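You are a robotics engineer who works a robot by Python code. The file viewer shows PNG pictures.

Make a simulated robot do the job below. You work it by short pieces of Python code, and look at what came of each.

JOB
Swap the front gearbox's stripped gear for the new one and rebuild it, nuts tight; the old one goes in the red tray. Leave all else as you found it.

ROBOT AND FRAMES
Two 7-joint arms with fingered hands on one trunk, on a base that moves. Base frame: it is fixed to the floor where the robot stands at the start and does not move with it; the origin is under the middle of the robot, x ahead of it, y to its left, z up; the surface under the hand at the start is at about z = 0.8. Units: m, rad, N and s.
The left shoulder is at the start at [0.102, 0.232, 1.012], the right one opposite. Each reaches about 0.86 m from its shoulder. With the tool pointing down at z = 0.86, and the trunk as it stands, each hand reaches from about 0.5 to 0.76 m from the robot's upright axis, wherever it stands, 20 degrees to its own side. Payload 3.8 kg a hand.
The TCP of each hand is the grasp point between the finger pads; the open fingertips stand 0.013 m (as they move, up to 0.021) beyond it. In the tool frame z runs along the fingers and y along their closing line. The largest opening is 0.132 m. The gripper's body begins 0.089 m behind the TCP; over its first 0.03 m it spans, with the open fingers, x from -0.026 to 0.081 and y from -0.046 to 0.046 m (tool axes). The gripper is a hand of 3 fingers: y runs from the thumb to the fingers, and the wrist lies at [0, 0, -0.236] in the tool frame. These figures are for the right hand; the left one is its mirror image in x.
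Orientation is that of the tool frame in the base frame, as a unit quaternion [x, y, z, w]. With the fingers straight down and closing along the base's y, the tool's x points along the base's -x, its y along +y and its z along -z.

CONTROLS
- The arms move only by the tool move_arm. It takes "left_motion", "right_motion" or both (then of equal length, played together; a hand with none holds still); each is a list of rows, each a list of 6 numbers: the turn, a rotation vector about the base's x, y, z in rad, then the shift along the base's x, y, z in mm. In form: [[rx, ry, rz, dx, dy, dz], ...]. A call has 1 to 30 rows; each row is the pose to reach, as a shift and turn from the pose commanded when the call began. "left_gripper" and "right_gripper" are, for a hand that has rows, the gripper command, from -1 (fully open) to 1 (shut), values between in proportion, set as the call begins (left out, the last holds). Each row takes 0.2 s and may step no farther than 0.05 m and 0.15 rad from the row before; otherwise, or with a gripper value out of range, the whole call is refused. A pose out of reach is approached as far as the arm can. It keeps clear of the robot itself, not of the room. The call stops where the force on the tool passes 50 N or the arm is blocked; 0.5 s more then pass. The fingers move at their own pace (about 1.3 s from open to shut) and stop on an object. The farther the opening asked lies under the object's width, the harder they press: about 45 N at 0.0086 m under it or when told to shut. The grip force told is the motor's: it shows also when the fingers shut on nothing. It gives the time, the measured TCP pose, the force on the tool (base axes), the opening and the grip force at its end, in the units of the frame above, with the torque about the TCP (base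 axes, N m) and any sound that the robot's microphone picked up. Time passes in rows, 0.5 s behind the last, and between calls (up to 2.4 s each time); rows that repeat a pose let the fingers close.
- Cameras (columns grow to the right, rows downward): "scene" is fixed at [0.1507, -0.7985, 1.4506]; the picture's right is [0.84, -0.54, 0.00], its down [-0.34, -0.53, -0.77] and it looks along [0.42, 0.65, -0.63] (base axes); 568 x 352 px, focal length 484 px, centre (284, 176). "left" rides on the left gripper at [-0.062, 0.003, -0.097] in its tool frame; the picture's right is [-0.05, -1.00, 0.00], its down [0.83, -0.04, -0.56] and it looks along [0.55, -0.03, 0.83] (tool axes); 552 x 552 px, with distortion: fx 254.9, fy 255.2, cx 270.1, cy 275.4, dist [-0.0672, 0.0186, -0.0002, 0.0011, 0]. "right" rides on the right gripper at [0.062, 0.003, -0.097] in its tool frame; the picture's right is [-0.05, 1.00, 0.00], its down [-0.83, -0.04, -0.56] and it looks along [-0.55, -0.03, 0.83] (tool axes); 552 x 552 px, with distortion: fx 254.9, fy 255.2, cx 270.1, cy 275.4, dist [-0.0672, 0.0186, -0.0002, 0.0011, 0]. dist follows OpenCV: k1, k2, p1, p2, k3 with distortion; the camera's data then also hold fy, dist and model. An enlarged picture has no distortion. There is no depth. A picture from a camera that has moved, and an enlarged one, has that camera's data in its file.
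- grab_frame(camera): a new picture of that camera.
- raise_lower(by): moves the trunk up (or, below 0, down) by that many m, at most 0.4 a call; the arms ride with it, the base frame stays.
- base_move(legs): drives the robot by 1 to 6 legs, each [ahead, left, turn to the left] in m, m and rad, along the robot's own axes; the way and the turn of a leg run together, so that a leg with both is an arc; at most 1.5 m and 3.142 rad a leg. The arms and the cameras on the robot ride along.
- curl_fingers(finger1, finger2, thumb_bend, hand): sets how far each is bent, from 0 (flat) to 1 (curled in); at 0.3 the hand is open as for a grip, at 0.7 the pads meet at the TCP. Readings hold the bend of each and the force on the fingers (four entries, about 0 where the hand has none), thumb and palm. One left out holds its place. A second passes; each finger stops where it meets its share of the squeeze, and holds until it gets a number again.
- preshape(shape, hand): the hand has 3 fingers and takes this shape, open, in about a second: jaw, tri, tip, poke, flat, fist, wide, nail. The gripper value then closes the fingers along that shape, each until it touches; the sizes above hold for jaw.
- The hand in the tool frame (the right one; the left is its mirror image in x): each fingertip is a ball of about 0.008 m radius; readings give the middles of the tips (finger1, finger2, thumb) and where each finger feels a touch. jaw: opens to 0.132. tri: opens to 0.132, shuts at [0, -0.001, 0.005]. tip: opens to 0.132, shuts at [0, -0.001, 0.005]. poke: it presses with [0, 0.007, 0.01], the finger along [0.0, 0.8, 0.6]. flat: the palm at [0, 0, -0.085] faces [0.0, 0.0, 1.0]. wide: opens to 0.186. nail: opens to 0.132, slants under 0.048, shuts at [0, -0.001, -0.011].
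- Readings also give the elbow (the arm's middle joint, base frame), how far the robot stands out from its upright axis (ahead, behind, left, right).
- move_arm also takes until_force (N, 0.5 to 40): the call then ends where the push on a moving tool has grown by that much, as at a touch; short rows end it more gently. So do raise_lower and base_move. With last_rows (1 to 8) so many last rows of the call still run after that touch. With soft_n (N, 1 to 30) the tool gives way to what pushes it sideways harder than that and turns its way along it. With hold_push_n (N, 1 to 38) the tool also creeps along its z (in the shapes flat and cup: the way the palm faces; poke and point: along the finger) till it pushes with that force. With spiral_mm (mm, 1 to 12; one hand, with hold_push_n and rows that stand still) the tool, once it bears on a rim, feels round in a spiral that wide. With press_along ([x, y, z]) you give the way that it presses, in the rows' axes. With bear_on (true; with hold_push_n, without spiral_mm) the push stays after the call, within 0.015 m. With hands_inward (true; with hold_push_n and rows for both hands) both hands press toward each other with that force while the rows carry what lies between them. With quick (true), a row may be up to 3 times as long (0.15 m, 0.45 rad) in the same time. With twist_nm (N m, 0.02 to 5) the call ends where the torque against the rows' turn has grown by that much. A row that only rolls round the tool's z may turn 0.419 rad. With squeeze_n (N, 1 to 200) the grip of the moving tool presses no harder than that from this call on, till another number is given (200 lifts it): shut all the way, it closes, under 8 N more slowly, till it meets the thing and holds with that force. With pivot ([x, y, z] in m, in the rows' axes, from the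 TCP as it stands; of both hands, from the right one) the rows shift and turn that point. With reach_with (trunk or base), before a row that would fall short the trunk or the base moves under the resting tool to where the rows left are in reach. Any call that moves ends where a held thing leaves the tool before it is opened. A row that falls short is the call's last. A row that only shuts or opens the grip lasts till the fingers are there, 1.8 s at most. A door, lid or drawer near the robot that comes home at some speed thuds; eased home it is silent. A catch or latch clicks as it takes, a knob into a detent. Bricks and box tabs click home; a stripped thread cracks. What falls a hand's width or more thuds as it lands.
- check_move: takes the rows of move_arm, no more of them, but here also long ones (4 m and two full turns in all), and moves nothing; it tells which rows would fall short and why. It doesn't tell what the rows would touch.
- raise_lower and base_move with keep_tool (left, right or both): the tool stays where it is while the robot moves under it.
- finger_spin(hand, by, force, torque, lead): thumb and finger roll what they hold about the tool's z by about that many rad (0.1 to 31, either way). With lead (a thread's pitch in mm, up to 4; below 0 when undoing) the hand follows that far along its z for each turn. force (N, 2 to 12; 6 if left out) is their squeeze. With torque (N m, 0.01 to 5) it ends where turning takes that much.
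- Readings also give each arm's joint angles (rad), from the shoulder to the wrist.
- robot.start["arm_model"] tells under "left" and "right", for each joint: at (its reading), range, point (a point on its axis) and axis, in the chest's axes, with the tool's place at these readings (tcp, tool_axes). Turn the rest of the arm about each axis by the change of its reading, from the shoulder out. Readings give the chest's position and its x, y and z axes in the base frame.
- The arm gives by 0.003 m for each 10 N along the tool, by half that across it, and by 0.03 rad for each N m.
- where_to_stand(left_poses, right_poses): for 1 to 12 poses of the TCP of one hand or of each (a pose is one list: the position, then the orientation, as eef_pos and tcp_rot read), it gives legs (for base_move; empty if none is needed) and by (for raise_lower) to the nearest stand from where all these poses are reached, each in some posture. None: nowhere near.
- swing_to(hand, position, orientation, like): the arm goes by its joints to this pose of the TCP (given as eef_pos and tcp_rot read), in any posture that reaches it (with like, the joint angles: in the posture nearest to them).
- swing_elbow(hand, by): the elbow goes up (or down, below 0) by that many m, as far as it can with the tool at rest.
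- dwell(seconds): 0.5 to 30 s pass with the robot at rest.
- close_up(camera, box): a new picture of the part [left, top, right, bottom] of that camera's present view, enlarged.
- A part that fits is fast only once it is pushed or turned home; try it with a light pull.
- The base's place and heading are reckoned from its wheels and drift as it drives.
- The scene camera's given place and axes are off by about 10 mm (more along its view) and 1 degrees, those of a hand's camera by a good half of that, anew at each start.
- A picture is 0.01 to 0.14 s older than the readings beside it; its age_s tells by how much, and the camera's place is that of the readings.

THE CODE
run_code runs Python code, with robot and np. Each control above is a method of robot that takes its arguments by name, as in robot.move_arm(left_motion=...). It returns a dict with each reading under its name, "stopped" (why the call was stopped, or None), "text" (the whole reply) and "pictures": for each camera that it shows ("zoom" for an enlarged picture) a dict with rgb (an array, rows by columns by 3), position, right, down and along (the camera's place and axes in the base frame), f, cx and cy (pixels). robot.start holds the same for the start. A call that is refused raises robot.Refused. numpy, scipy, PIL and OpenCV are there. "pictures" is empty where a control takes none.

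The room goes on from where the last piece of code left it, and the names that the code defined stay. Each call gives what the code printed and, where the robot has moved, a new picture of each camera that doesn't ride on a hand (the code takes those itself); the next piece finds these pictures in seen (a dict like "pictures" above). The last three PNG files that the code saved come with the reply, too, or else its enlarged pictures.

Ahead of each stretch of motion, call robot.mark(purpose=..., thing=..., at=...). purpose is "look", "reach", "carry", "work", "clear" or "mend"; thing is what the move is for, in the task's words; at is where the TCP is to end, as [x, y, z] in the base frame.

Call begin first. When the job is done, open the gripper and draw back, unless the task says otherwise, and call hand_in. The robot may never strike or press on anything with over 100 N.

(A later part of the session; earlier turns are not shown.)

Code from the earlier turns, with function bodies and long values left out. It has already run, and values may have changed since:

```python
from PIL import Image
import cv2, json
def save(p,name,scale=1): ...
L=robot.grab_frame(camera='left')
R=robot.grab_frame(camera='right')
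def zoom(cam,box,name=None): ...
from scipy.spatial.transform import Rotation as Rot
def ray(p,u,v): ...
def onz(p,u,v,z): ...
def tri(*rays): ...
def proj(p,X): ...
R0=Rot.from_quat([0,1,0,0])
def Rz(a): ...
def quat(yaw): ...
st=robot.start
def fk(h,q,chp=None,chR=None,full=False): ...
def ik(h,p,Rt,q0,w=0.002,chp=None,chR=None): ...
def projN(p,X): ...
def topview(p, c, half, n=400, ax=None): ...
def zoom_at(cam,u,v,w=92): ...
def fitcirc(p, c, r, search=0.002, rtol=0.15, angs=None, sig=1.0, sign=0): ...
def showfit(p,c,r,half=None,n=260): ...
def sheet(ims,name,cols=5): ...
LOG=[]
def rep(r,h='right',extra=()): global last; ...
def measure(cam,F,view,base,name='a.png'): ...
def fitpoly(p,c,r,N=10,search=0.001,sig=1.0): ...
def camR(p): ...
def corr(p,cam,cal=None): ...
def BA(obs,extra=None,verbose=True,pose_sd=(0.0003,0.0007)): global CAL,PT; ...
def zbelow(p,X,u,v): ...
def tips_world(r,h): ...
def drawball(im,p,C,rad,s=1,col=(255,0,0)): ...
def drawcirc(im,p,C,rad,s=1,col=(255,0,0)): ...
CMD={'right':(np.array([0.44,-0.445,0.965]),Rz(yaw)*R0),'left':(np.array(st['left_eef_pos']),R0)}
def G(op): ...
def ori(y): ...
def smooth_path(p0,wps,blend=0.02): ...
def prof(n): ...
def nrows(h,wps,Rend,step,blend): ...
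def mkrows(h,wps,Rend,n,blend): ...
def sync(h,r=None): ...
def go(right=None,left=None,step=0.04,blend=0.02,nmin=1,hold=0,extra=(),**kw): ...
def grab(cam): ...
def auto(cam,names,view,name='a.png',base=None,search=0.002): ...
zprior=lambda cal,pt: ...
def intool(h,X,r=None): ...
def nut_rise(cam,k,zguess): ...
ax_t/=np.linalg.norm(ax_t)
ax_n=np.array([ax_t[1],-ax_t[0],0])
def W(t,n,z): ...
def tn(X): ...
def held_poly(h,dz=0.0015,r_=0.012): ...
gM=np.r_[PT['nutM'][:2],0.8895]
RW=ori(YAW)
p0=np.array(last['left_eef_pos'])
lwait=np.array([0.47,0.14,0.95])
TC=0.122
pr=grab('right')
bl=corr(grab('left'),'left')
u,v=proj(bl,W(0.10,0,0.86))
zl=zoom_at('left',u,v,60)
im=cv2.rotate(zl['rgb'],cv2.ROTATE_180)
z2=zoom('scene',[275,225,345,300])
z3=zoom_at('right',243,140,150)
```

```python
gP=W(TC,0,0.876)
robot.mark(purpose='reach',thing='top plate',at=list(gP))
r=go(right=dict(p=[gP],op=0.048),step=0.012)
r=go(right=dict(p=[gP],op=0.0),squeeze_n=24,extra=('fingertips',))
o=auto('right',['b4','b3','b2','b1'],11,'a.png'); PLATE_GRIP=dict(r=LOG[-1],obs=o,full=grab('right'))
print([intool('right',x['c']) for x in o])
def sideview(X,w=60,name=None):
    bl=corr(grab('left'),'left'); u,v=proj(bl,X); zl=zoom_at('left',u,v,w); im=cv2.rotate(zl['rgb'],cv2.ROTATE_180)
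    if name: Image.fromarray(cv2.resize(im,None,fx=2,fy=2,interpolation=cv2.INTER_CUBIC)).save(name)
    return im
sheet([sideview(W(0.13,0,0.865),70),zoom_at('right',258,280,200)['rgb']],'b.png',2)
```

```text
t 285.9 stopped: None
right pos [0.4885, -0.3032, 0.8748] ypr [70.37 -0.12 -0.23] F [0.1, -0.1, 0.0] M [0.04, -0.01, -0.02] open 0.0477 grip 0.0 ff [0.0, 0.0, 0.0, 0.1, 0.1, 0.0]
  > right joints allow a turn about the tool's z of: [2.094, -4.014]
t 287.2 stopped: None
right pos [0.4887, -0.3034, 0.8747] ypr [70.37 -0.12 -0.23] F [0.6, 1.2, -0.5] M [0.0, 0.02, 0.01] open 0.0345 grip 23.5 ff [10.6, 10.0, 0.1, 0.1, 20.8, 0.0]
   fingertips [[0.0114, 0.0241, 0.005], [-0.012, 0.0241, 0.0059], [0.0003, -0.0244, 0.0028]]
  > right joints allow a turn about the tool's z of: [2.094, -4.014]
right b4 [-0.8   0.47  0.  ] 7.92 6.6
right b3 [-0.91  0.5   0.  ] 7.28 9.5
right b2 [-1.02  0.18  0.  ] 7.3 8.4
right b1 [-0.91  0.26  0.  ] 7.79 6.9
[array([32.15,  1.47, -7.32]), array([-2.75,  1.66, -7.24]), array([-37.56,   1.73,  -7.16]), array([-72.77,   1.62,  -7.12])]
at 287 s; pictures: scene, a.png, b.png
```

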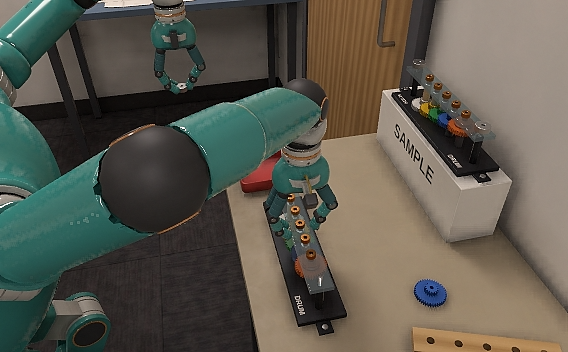

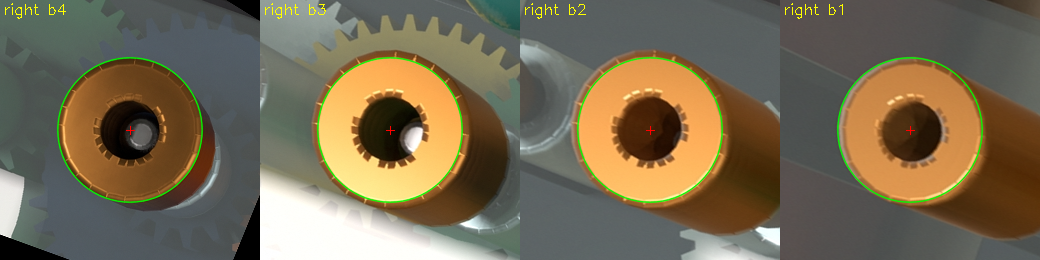

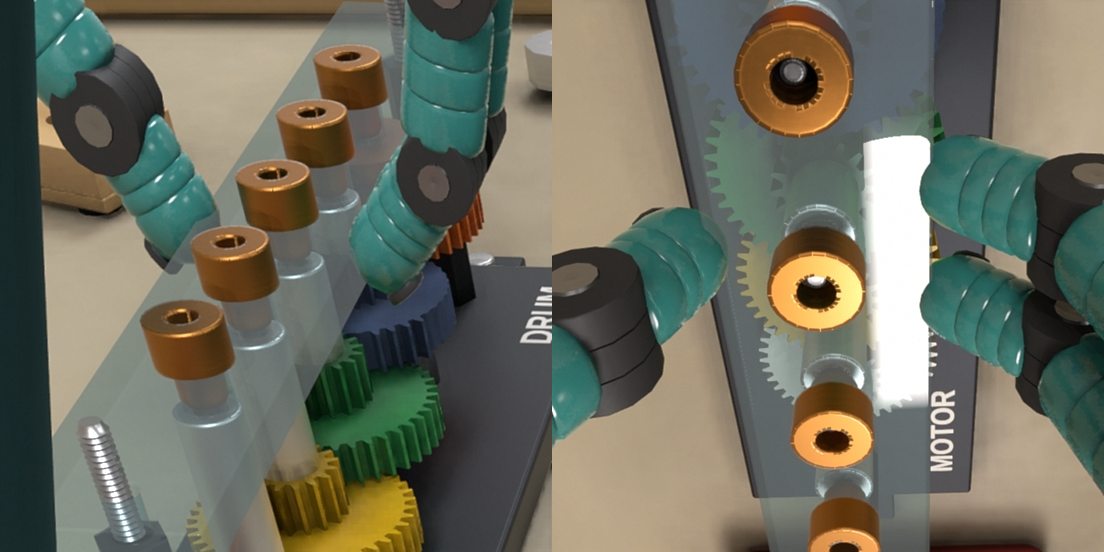

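```python
ppark=W(0.15,0.12,0.8125)
robot.mark(purpose='carry',thing='top plate',at=list(ppark))
r=go(right=dict(p=[gP+[0,0,0.03]]),step=0.005,until_force=10,extra=('fingertips',))
sheet([sideview(W(0.13,0,0.88),80),grab('right')['rgb']],'b.png',2)
z2=zoom('scene',[265,180,355,300]); save(z2,'z2.png',2)
```

```text
t 289.3 stopped: None
right pos [0.4881, -0.3028, 0.9056] ypr [70.37 -0.19 -0.13] F [-0.8, -0.3, -0.9] M [0.01, 0.01, -0.03] open 0.0337 grip 24.1 ff [11.0, 10.4, 0.1, 0.0, 21.4, 0.0]
   fingertips [[0.0114, 0.0241, 0.005], [-0.012, 0.0241, 0.0059], [0.0003, -0.0244, 0.0028]]
  > right joints allow a turn about the tool's z of: [2.094, -4.014]
at 289 s; pictures: scene, b.png, z2.png
```

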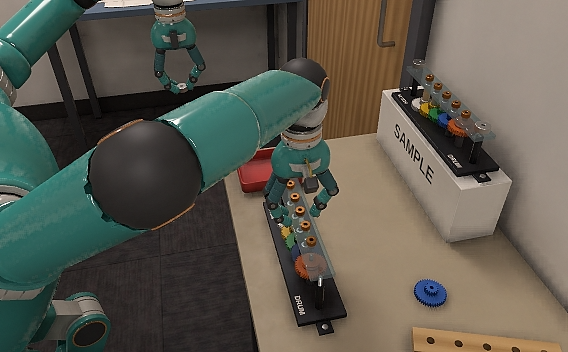

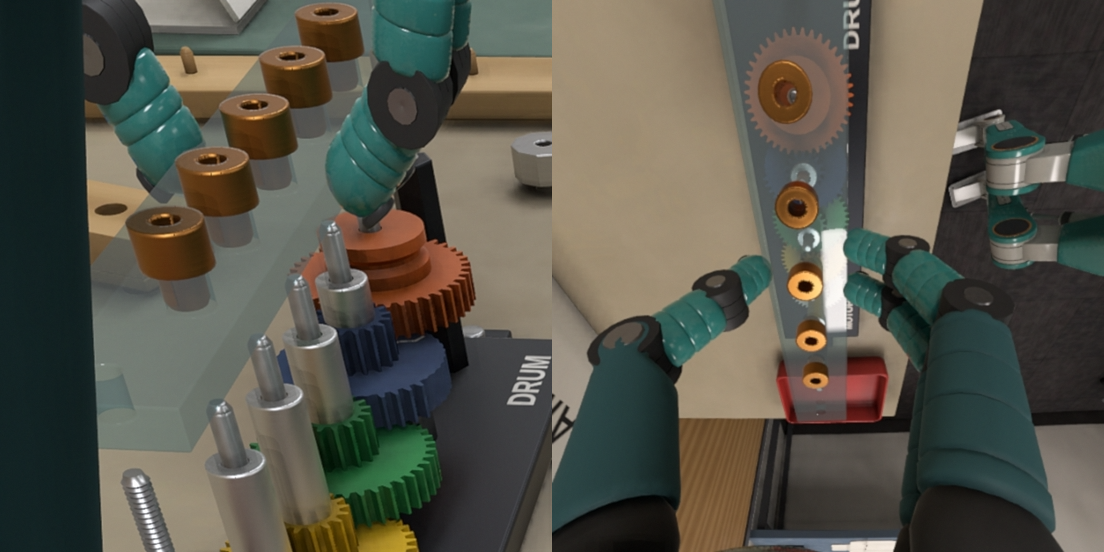

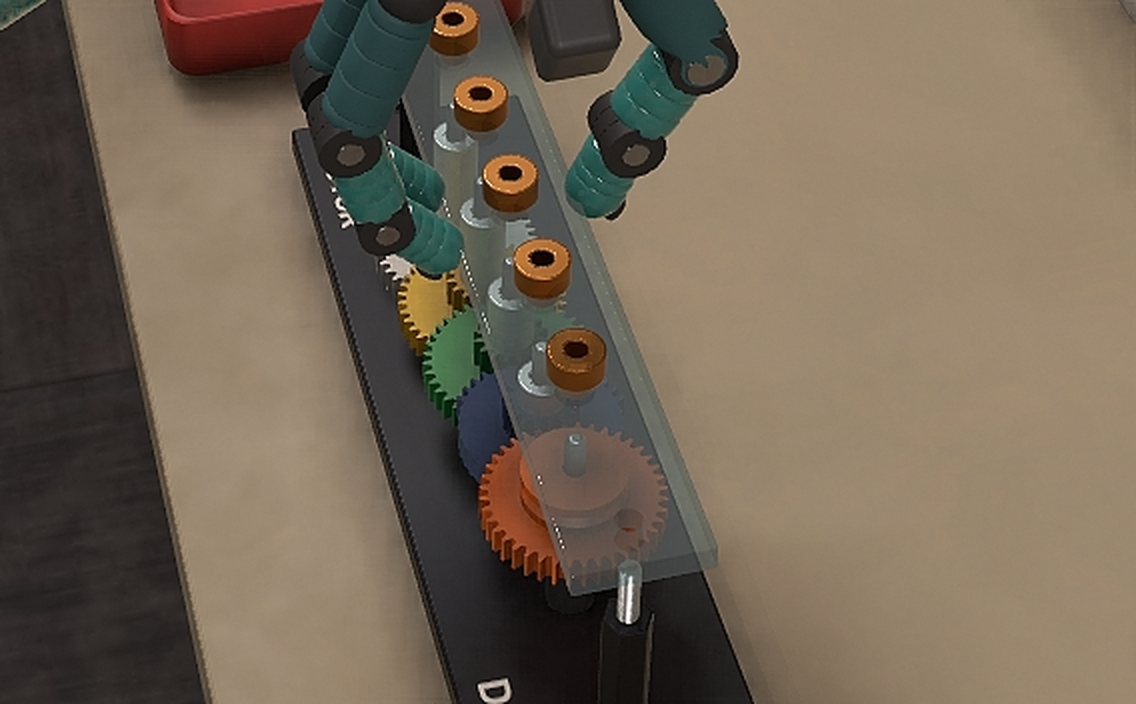

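```python
def circ_obs(cam,X,r_,search=0.003,w=92,rtol=0.06,base=None):
    b=corr(base or grab(cam),cam); u,v=proj(b,X); p=corr(zoom_at(cam,u,v,w),cam)
    c,rr,s=fitcirc(p,X,r_,search=search,rtol=rtol); d=c-p['position']
    return dict(p=p,c=c,r=rr,s=s,ray=(p['position'],d/np.linalg.norm(d)),im=showfit(p,c,rr))
ims=[]
for k in ('b5','b4','b3','b2','b1'):
    X=PT[k]+[0,0,0.031]
    a=circ_obs('right',X,0.0076,0.004); b=circ_obs('scene',X,0.0074,0.004)
    Y,e=tri(a['ray'],b['ray']); print(k,'right',tn(a['c']),round(a['r']*1000,2),'scene',tn(b['c']),round(b['r']*1000,2),'tri',tn(Y),np.round(e[0]*1000,2),'tool',intool('right',a['c']))
    ims+=[a['im'],b['im']]
sheet(ims[0::2]+ims[1::2],'a.png')
sheet([PLATE_GRIP['full']['rgb'],grab('right')['rgb']],'b.png',2)
sideview(W(0.11,0,0.90),50,'z1.png');
```

```text
b5 right [ 52.08  -1.09 912.93] 7.91 scene [ 51.43  -0.7  912.93] 8.08 tri [ 52.02  -0.77 912.3 ] 0.24 tool [67.5   0.83 -7.55]
b4 right [ 86.86  -1.14 912.95] 7.9 scene [ 86.28  -0.92 912.95] 7.44 tri [ 87.1   -0.87 912.15] 0.18 tool [32.72  0.92 -7.46]
b3 right [121.74  -1.38 912.94] 7.27 scene [121.43  -0.99 912.94] 7.5 tri [121.6   -1.18 912.93] 0.24 tool [-2.16  1.19 -7.33]
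b2 right [156.6   -1.48 912.93] 7.31 scene [156.5   -1.02 912.93] 7.48 tri [153.17  -1.85 915.94] 0.01 tool [-37.01   1.33  -7.21]
b1 right [191.46  -1.58 912.97] 7.35 scene [191.42  -1.08 912.97] 7.55 tri [189.77  -1.59 914.22] 0.18 tool [-71.88   1.46  -7.14]
at 289 s; pictures: a.png, b.png, z1.png
```

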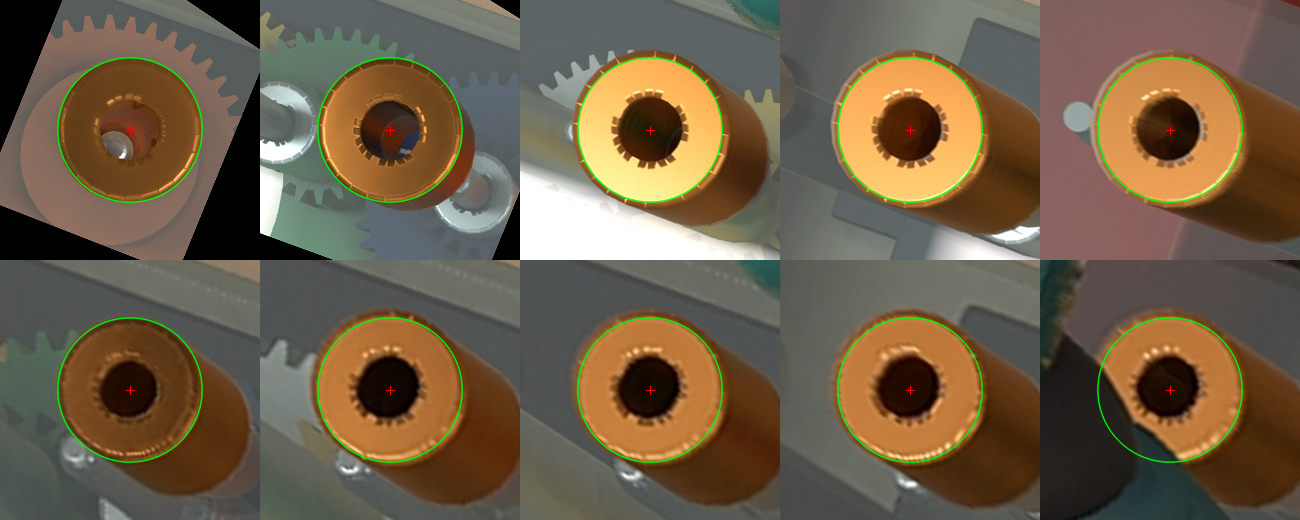

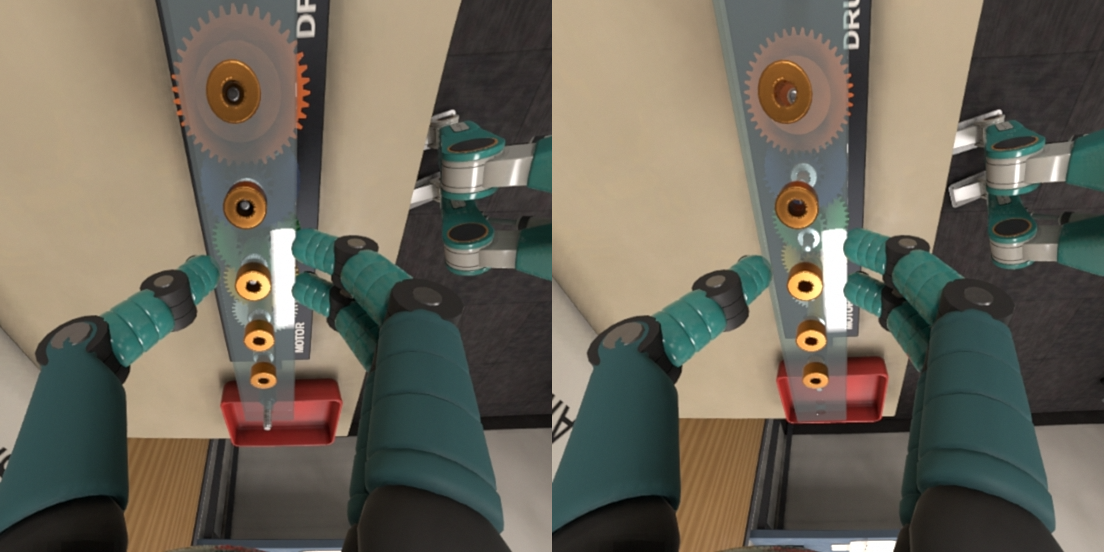

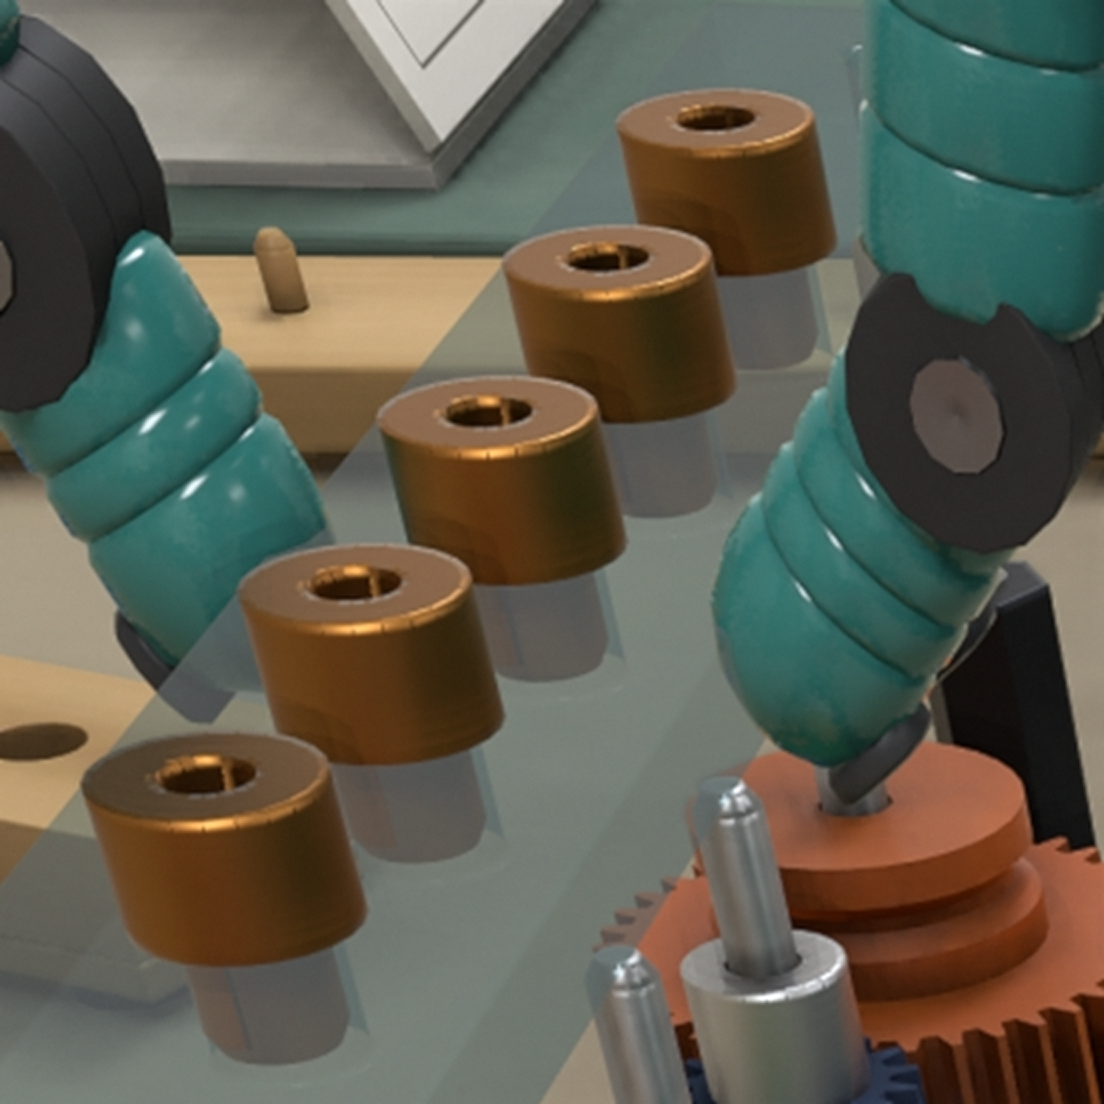

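```python
robot.mark(purpose='carry',thing='top plate',at=list(ppark))
r=go(right=dict(p=[W(0.15,0.12,0.91),W(0.15,0.12,0.822)]),blend=0.04,step=0.025)
r=go(right=dict(p=[W(0.15,0.12,0.806)]),step=0.003,until_force=3,extra=('fingertips',))
sheet([sideview(W(0.15,0.12,0.81),80),grab('right')['rgb']],'b.png',2)
```

```text
t 291.4 stopped: None
right pos [0.6014, -0.316, 0.8959] ypr [69.96 -0.18 -0.54] F [0.3, -0.6, -1.6] M [0.02, 0.02, 0.01] open 0.0325 grip 23.9 ff [10.4, 10.1, 0.0, 0.0, 20.4, 0.0]
  > right hand out of reach, approached as far as the arm can: row 7 (row 7: joint 2 at its end (1 is at the shoulder); short by 0.016 m and 0.0 rad)
  > right joints allow a turn about the tool's z of: [2.094, -3.665]
t 293.5 stopped: None
right pos [0.5997, -0.316, 0.8791] ypr [70.05 -0.18 -0.54] F [-0.1, -1.4, -2.3] M [-0.01, 0.01, -0.03] open 0.0325 grip 24.0 ff [10.5, 10.1, 0.0, 0.1, 20.5, 0.1]
   fingertips [[0.0119, 0.0237, 0.0048], [-0.0122, 0.0233, 0.0043], [-0.0006, -0.0232, 0.0027]]
  > right joints allow a turn about the tool's z of: [2.094, -3.665]
at 294 s; pictures: scene, b.png
```

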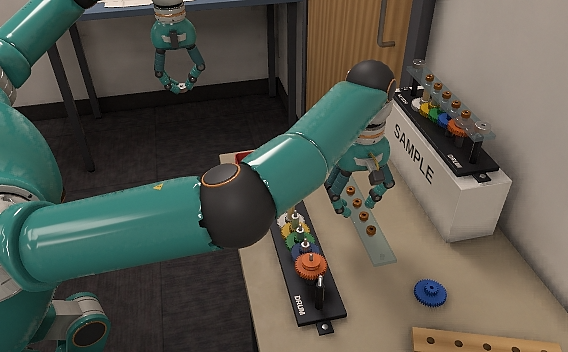

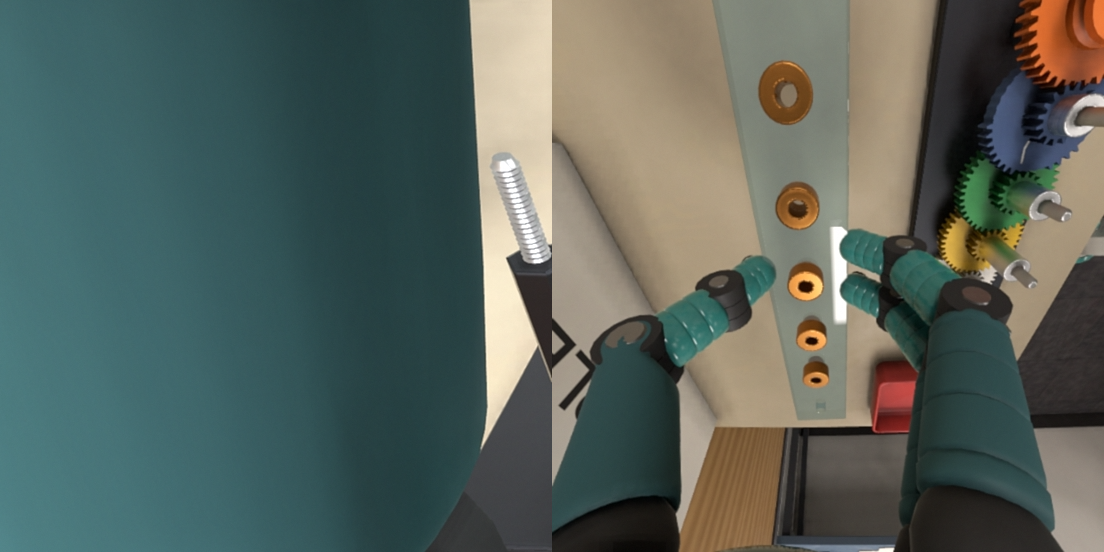

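```python
for l in LOG[-8:]: print(l['time'],l['right_joint angles'],l['right_elbow'],l['chest position'],l['right_opening'],l['right_fingertips'])
print(last['text'][-700:])
def plate_in_hand(dz=0.0073,n0=0.0012,t0=-0.0022,name='a.png'):
    Rm=Rot.from_quat(last['right_tcp_rot']); P0=np.array(last['right_eef_pos']); out=[];ims=[]
    for i,k in enumerate(('b5','b4','b3','b2','b1')):
        X=P0+Rm.apply([t0+(2-i)*0.0349,n0,-dz]); a=circ_obs('right',X,0.0076,0.003); out.append(a); ims.append(a['im'])
        print(k,'tool',intool('right',a['c']),'tn',tn(a['c']),round(a['r']*1000,2))
    sheet(ims,name); return out
plate_in_hand();
z2=zoom('scene',[320,175,410,275]); save(z2,'z2.png',2)
save(zoom_at('right',258,290,160),'z1.png',2)
```

```text
279.7 [0.604, 2.314, -0.066, 1.751, -0.885, 1.419, 0.609] [0.1505, -0.4854, 1.1949] [0.0544, -0.0004, 1.0043] 0.059 [[0.0121, 0.0378, 0.0046], [-0.012, 0.0381, 0.005], [-0.0008, -0.04, 0.0041]]
280.7 [0.604, 2.314, -0.066, 1.751, -0.885, 1.419, 0.609] [0.1505, -0.4854, 1.1949] [0.0543, -0.0004, 1.0043] 0.059 [[0.0121, 0.0378, 0.0046], [-0.012, 0.0381, 0.005], [-0.0008, -0.04, 0.0041]]
284.8 [-0.023, 2.414, 0.616, 1.745, -0.915, 1.325, 0.927] [0.2279, -0.4444, 1.1933] [0.0543, -0.0005, 1.0045] 0.0562 [[0.0126, 0.0361, 0.005], [-0.0121, 0.0356, 0.0054], [0.0007, -0.0369, 0.0045]]
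285.9 [-0.065, 2.417, 0.597, 1.78, -0.939, 1.251, 0.939] [0.2367, -0.4472, 1.1868] [0.0543, -0.0004, 1.0045] 0.0477 [[0.012, 0.0304, 0.0052], [-0.0117, 0.032, 0.0053], [0.0001, -0.0328, 0.0044]]
287.2 [-0.065, 2.417, 0.597, 1.778, -0.939, 1.251, 0.939] [0.2367, -0.4472, 1.1868] [0.0544, -0.0004, 1.0045] 0.0345 [[0.0114, 0.0241, 0.005], [-0.012, 0.0241, 0.0059], [0.0003, -0.0244, 0.0028]]
289.3 [-0.009, 2.419, 0.607, 1.742, -0.906, 1.33, 0.922] [0.2284, -0.4433, 1.1939] [0.0544, -0.0005, 1.0045] 0.0337 [[0.0114, 0.0241, 0.005], [-0.012, 0.0241, 0.0059], [0.0003, -0.0244, 0.0028]]
291.4 [-0.878, 2.559, 1.639, 1.126, -1.33, 1.663, 0.791] [0.3197, -0.418, 1.0947] [0.0539, -0.0008, 1.0068] 0.0325 [[0.0119, 0.0237, 0.0048], [-0.0122, 0.0233, 0.0043], [-0.0006, -0.0232, 0.0027]]
293.5 [-0.855, 2.548, 1.557, 1.159, -1.29, 1.604, 0.796] [0.3197, -0.4203, 1.0927] [0.0538, -0.0008, 1.0052] 0.0325 [[0.0119, 0.0237, 0.0048], [-0.0122, 0.0233, 0.0043], [-0.0006, -0.0232, 0.0027]]
nd: [0.61, 0.61, 0.6]
right_finger forces: [10.5, 10.1, 0.0, 0.1, 20.5, 0.1]
right_fingertips: [[0.0119, 0.0237, 0.0048], [-0.0122, 0.0233, 0.0043], [-0.0006, -0.0232, 0.0027]]
right_touch: [[0.0109, 0.0188, 0.0038], [-0.0117, 0.0185, 0.0044], [0.0, -0.0195, 0.0031]]
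right_joint angles: [-0.855, 2.548, 1.557, 1.159, -1.29, 1.604, 0.796]
right_elbow: [0.3197, -0.4203, 1.0927]
right joints allow a turn about the tool's z of: [2.094, -3.665]
trunk travel left (down, up): [-0.303, 0.179]
robot x, y, heading: [-0.0015, -0.0, -0.001]
stands out: [0.665, 0.289, 0.471, 0.492]
chest position: [0.0538, -0.0008, 1.0052]
chest axes: [[0.8453, 0.0, -0.5343], [0.0, 1.0, 0.0001], [0.5343, -0.0001, 0.8453]]
b5 tool [68.35 -1.34 -7.28] tn [ 76.18 110.22 886.18] 7.92
b4 tool [33.62 -1.26 -7.28] tn [110.91 110.37 886.29] 7.88
b3 tool [-0.91 -0.97 -7.28] tn [145.44 110.3  886.4 ] 7.23
b2 tool [-35.19  -0.81  -7.29] tn [179.72 110.37 886.5 ] 7.23
b1 tool [-69.55  -0.48  -7.29] tn [214.09 110.26 886.61] 7.42
at 294 s; pictures: a.png, z2.png, z1.png
```

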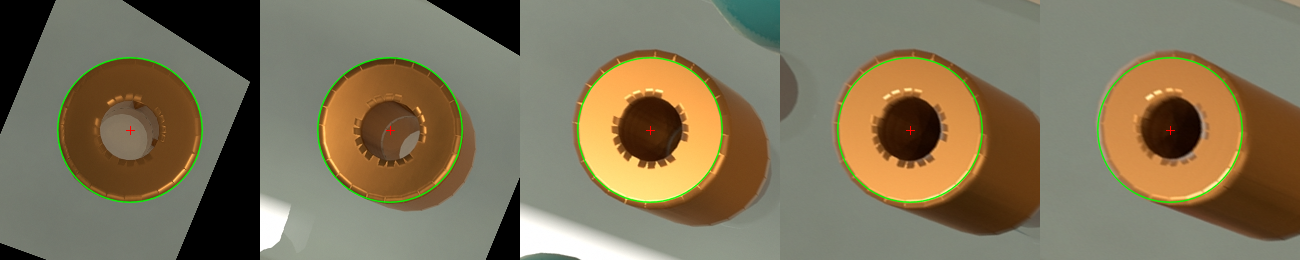

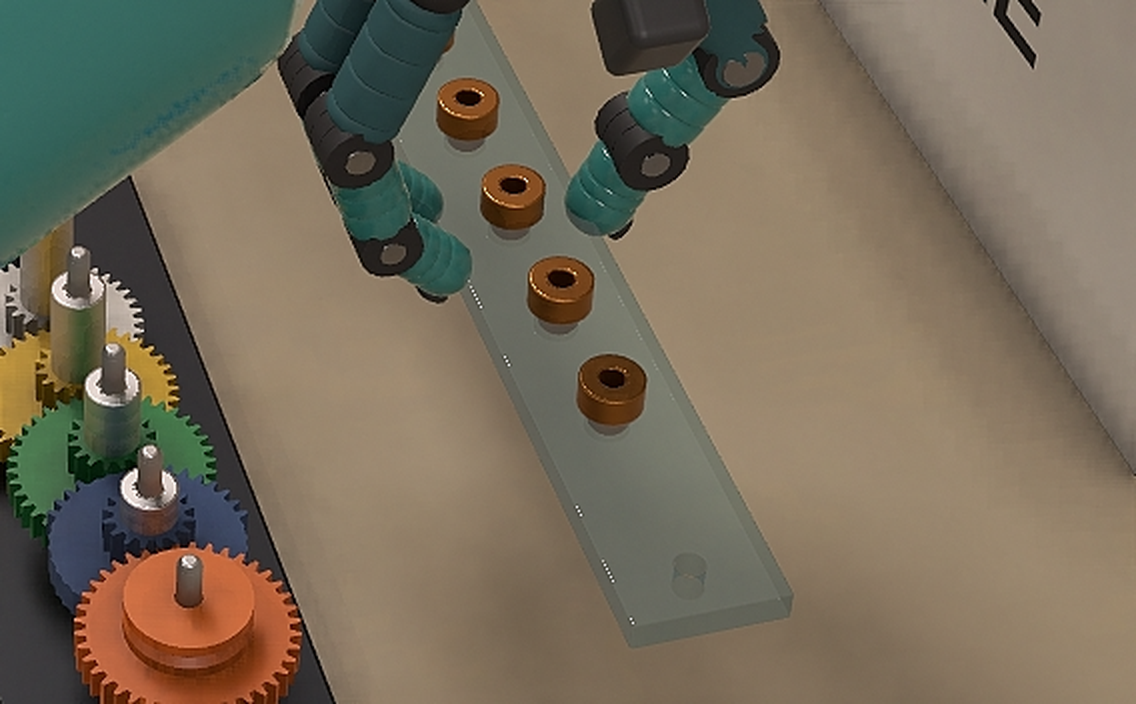

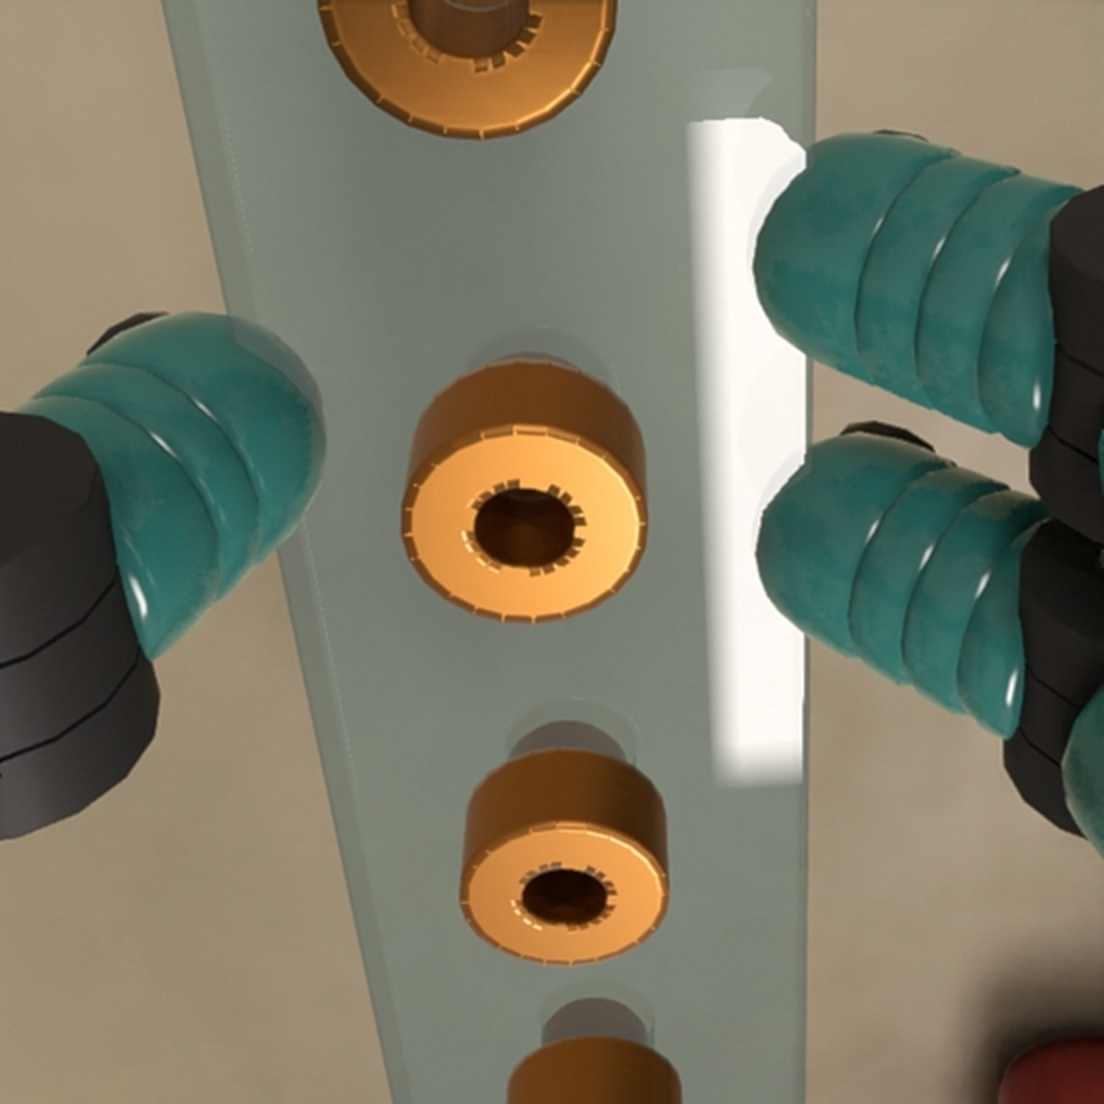

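```python
_go_src='''
def go(right=None,left=None,step=0.04,blend=0.02,nmin=1,hold=0,extra=(),check=True,**kw):
    spec={h:s for h,s in (('right',right),('left',left)) if s is not None}
    n=max(nmin,max(nrows(h,s['p'],s.get('R'),step,blend) for h,s in spec.items())); a={}
    for h,s in spec.items():
        rows=mkrows(h,s['p'],s.get('R'),n,blend); a[h+'_motion']=rows+[rows[-1]]*hold
    if check:
        c=robot.check_move(**a)
        if 'every row is in reach' not in c['text']: raise RuntimeError(c['text'])
    for h,s in spec.items():
        if 'op' in s: a[h+'_gripper']=G(s['op'])
    r=robot.move_arm(**a,**kw)
    for h,s in spec.items(): CMD[h]=(np.array(s['p'][-1],float),s['R'] if s.get('R') is not None else CMD[h][1])
    rep(r,list(spec),extra)
    short='out of reach' in r['text']
    if r['stopped'] or short or 'hold_push_n' in kw or 'soft_n' in kw:
        for h in spec: sync(h)
    if short: raise RuntimeError('fell short')
    return r
'''
exec(_go_src)
def rep(r,h='right',extra=()):
    global last
    last=r; LOG.append({k:v for k,v in r.items() if k!='pictures'})
    print('t',r.get('time'),'stopped:',r['stopped'])
    for hh in ([h] if isinstance(h,str) else h):
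        Rm=Rot.from_quat(r[hh+'_tcp_rot']); e=(Rm*R0.inv()).as_euler('ZYX',degrees=True)
        print(' ',hh,'tn',tn(np.array(r[hh+'_eef_pos'])),'ypr',np.round(e,2),'F',r[hh+'_wrist_force'],'M',r[hh+'_moment'],'open',r[hh+'_opening'],'grip',r[hh+'_gripper_force'],'ff',r[hh+'_finger forces'],'j123',r[hh+'_joint angles'][:3])
        for k in extra: print('    ',k,r.get(hh+'_'+k))
    known=('left_','right_','time:','trunk travel','robot x','stands out','chest ','left joints allow','right joints allow','stopped')
    for line in r['text'].split('\n'):
        if not line.startswith(known): print('  >',line)
    return r
# nominal camera mounts in the tool frame
def mount(h):
    s=1 if h=='right' else -1
    return np.array([0.062*s,0.003,-0.0974])
Ms={}
for h,pp_,q in (('right',R['pictures']['right'],R0),('left',L['pictures']['left'],Rot.from_quat(st['left_tcp_rot']))):
    print(h,q.inv().as_matrix()@camR(pp_))
pr=grab('right'); Rm=Rot.from_quat(last['right_tcp_rot']); print(Rm.inv().apply(pr['position']-last['right_eef_pos']),Rm.inv().as_matrix()@camR(pr))
p0=pr['position']-Rm.apply(mount('right')); print('rest pose',tn(p0),tn(np.array(last['right_eef_pos'])))
CMD['right']=(p0,RW)
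ppark=np.r_[p0[:2],0.813]; robot.mark(purpose='carry',thing='top plate',at=list(ppark))
r=go(right=dict(p=[np.r_[p0[:2],0.824]]),step=0.02)
r=go(right=dict(p=[np.r_[p0[:2],0.806]]),step=0.003,until_force=3,extra=('fingertips','touch'))
z2=zoom('scene',[320,185,410,285]); save(z2,'z2.png',2)
```

```text
right [[-0.0528 -0.8303 -0.5549]
 [ 0.9986 -0.0439 -0.0293]
 [-0.0001 -0.5556  0.8314]]
left [[-0.0516  0.8307  0.5543]
 [-0.9987 -0.0411 -0.0313]
 [-0.0031 -0.5551  0.8317]]
[ 0.0632  0.0029 -0.0976] [[-0.0516 -0.8292 -0.5565]
 [ 0.9988 -0.0432 -0.0282]
 [-0.0007 -0.5572  0.8304]]
rest pose [143.34 109.46 879.33] [144.56 109.4  879.1 ]
t 294.7 stopped: None
  right tn [145.11 109.73 824.2 ] ypr [70.05 -0.18 -0.54] F [0.2, 0.2, -1.8] M [-0.01, -0.01, 0.0] open 0.0325 grip 24.0 ff [10.4, 10.2, 0.0, 0.0, 20.5, 0.0] j123 [-0.894, 2.546, 1.447]
t 296.6 stopped: stopped in row 7 (right hand): the force on the tool changed by as much as was asked; the commanded pose now lies on the row's line, as far along as the tool got
  right tn [145.81 108.42 813.4 ] ypr [70.05 -0.24 -0.45] F [1.2, 0.2, -1.3] M [-0.04, 0.01, -0.02] open 0.0328 grip 23.8 ff [11.6, 10.9, 0.0, 0.0, 22.5, 0.0] j123 [-0.904, 2.55, 1.431]
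     fingertips [[0.012, 0.0215, 0.0035], [-0.0116, 0.0222, 0.0046], [-0.0006, -0.0232, 0.0027]]
     touch [[0.0132, 0.0185, 0.0038], [-0.0122, 0.0192, 0.0036], [-0.0003, -0.0198, 0.0028]]
at 297 s; pictures: scene, z2.png
```

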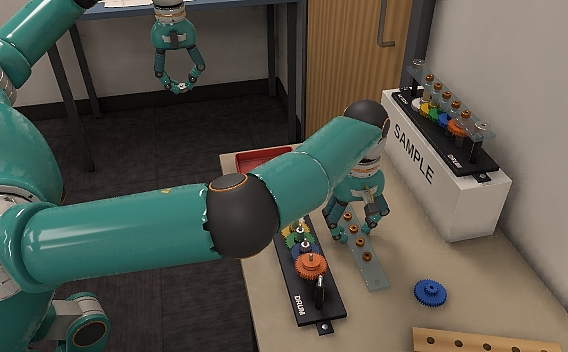

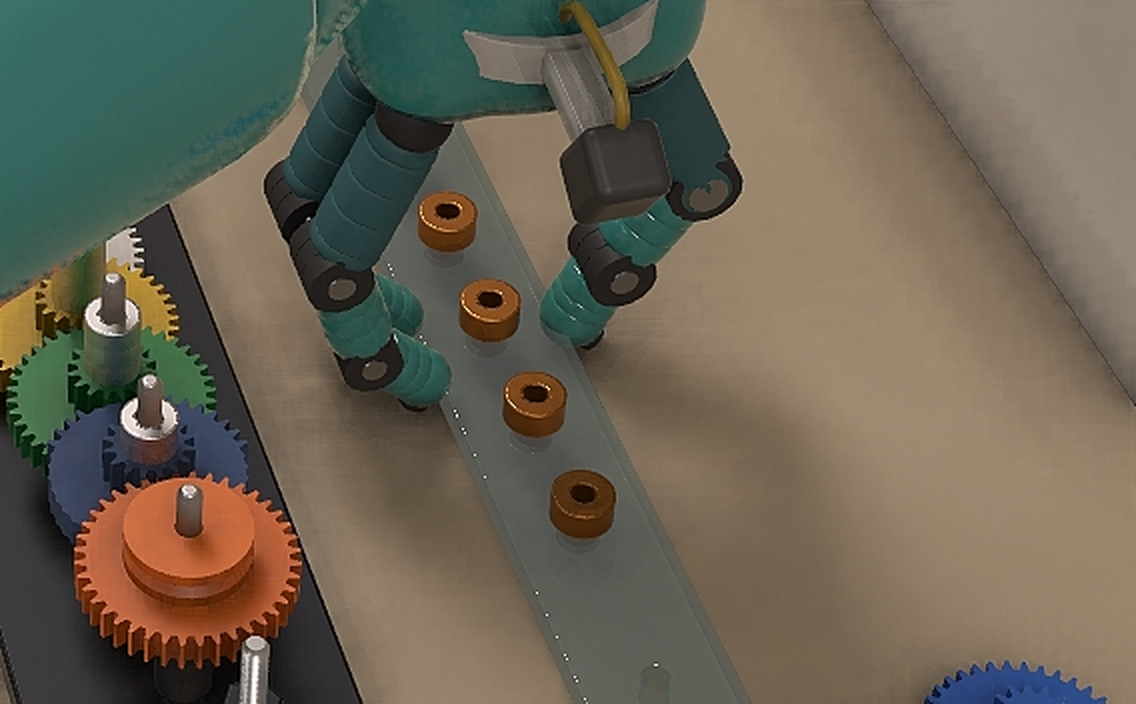

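```python
pp_=CMD['right'][0].copy(); PLATEPARK=pp_.copy()
robot.mark(purpose='clear',thing='top plate',at=list(pp_+[0,0,0.08]))
r=go(right=dict(p=[pp_]),squeeze_n=1,check=False,hold=1)
r=go(right=dict(p=[pp_+[0,0,0.001]],op=0.05),check=False)
ims=[];PP={}
for i,k in enumerate(('b5','b4','b3','b2','b1')):
    X=W(0.147+(i-2)*0.0349,0.109,0.816); a=circ_obs('right',X,0.0076,0.004); ims.append(a['im']); print(k,tn(a['c']),round(a['r']*1000,2)); PP[k]=a['c']
for i,k in enumerate(('b5','b4','b3','b2')):
    b=circ_obs('scene',PP[k],0.0074,0.004); ims.append(b['im']); print('scene',k,tn(b['c']),round(b['r']*1000,2))
sheet(ims,'a.png')
z2=zoom('scene',[320,195,410,295]); save(z2,'z2.png',2)
z2=zoom('scene',[275,215,345,295]); save(z2,'z3.png',2)
```

```text
t 297.5 stopped: None
  right tn [145.87 108.61 813.9 ] ypr [70.05 -0.18 -0.54] F [0.1, -0.1, -0.7] M [-0.03, 0.01, -0.01] open 0.0319 grip 2.8 ff [2.2, 1.3, 0.1, 0.1, 3.6, 0.0] j123 [-0.904, 2.55, 1.431]
t 298.2 stopped: None
  right tn [146.54 108.69 815.3 ] ypr [70.05 -0.18 -0.54] F [0.7, 0.4, 1.3] M [-0.01, 0.01, -0.01] open 0.0366 grip 0.0 ff [0.2, 0.1, 0.0, 0.1, 0.1, 0.0] j123 [-0.904, 2.55, 1.429]
b5 [ 78.29 110.59 816.  ] 8.06
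b4 [113.7  110.65 816.  ] 8.04
b3 [149.14 110.49 816.  ] 7.39
b2 [184.56 110.26 816.  ] 7.4
b1 [219.81 110.82 816.  ] 7.75
scene b5 [ 78.35 111.22 816.  ] 8.1
scene b4 [113.39 111.42 816.  ] 7.99
scene b3 [148.62 111.41 816.  ] 7.98
scene b2 [183.78 111.13 816.  ] 7.99
at 298 s; pictures: scene, a.png, z2.png, z3.png
```

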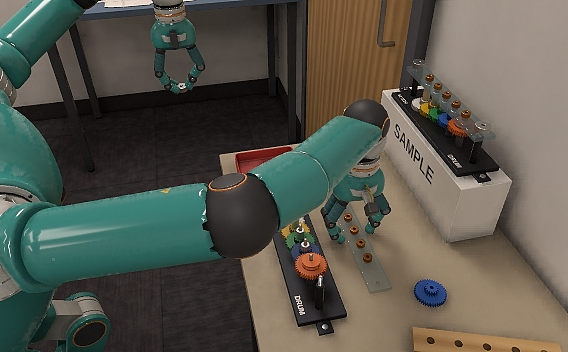

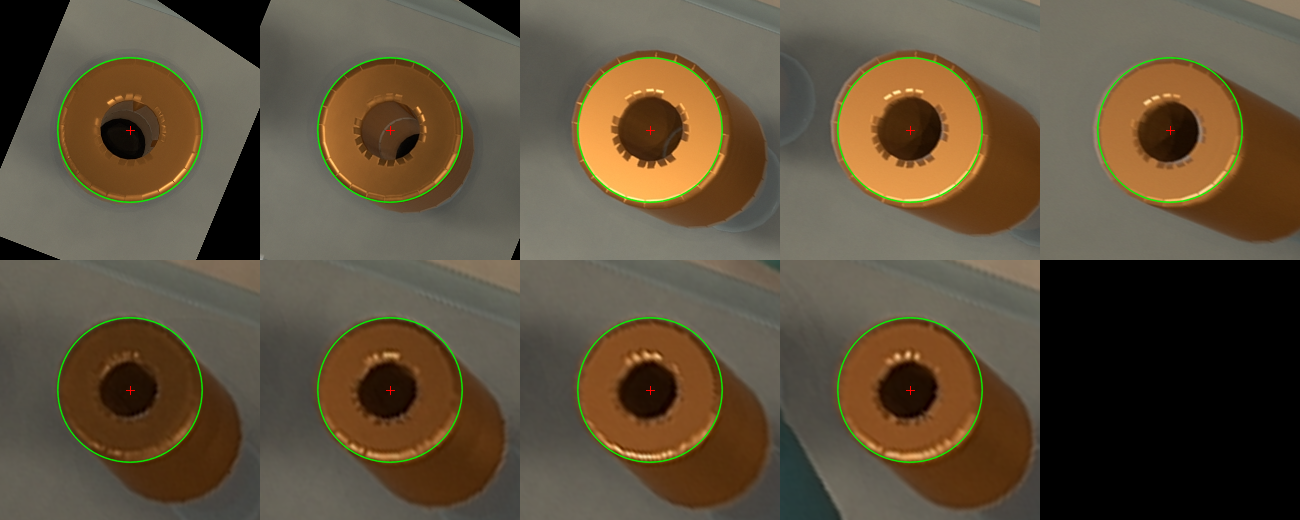

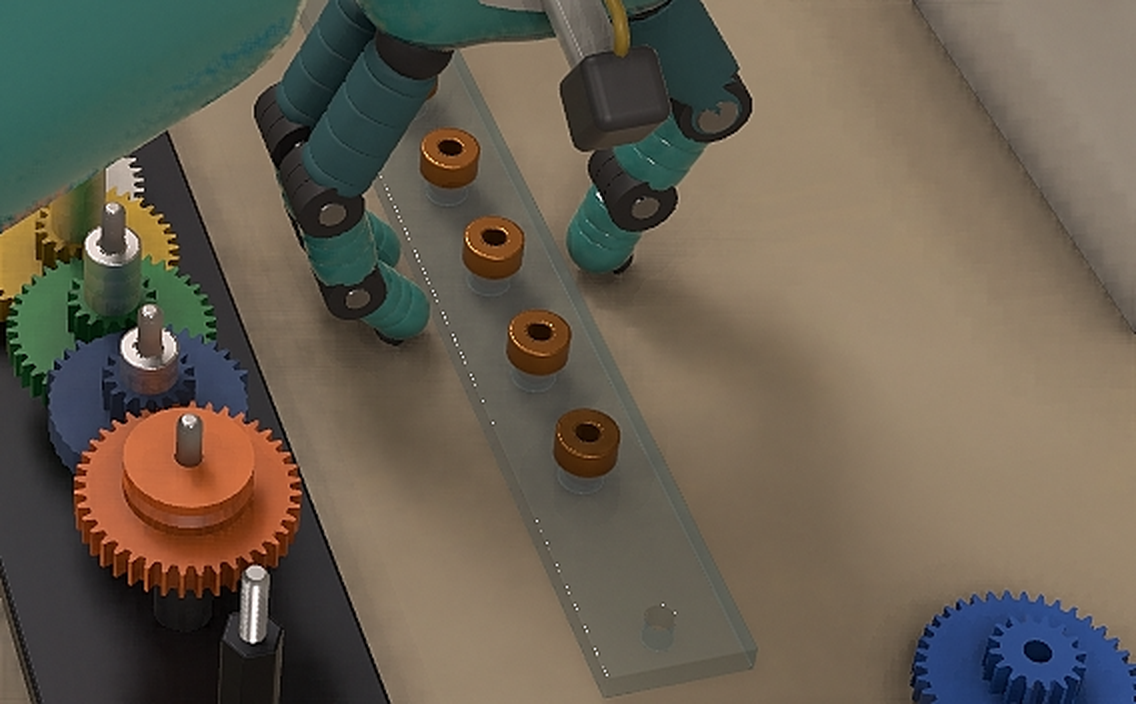

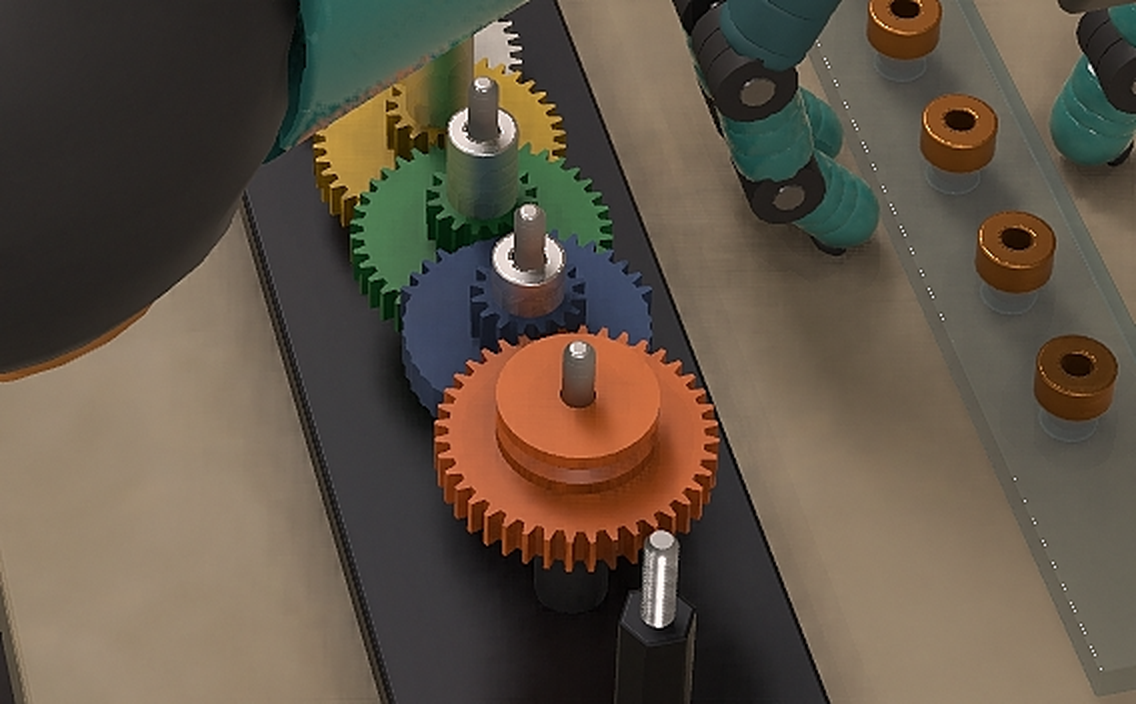

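```python
zs=corr(z2,'scene')
def zon(p,u,v,xy):
    Y,e=tri(ray(p,u,v),(np.r_[xy[:2],0.8],np.array([0,0,1.]))); return Y[2],e[0]*2000
for k,(u,v),xy in (('s5',(579,347),PT['b5']),('s4',(529,211),PT['b4']),('s3',(484,82),PT['b3']),('studD',(662,539),PT['nutD']),('drum',(578,395),PT['b5']),('owheel',(577,437),PT['b5']),('sp4',(528,258),PT['b4']),('pin4',(527,293),PT['b4']),('bwheel',(527,325),PT['b4'])):
    print(k,zon(zs,u/2-0.25,v/2-0.25,xy))
def tv(p,c,half=0.032,n=420,rings=()):
    im=topview(p,c,half,n,ax=(ax_t,-ax_n)).copy()
    for r_ in rings: cv2.circle(im,(int((n-1)/2*16),int((n-1)/2*16)),int(r_/half*n/2*16),(0,255,0),1,cv2.LINE_AA,4)
    cv2.drawMarker(im,(n//2,n//2),(255,0,0),cv2.MARKER_CROSS,10,1); return im
zn=corr(zoom_at('scene',430,293,60),'scene')
sheet([tv(zs,np.r_[PT['b5'][:2],0.864],rings=(0.015,)),tv(zs,np.r_[PT['b5'][:2],0.852],rings=(0.026,)),tv(zs,np.r_[PT['b4'][:2],0.864],rings=(0.007,)),tv(zs,np.r_[PT['b4'][:2],0.853],rings=(0.011,)),tv(zn,PT['new'],rings=(0.011,)),tv(zn,PT['new']-[0,0,0.011],rings=(0.026,))],'a.png',3)
```

```text
s5 (np.float64(0.8784415935843842), 0.02924873382979507)
s4 (np.float64(0.8782021821617554), 0.07975453821823922)
s3 (np.float64(0.878489657259603), 0.15404763116006248)
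studD (np.float64(0.886460354519226), 0.2420318450248246)
drum (np.float64(0.8655265057163191), 0.15030318810885004)
owheel (np.float64(0.8539992914460949), 0.23536950695810585)
sp4 (np.float64(0.8654905538595645), 0.063211180705328)
pin4 (np.float64(0.8558557039115144), 0.09916053615821988)
bwheel (np.float64(0.8469269016624443), 0.04232033971165371)
at 298 s; pictures: a.png
```

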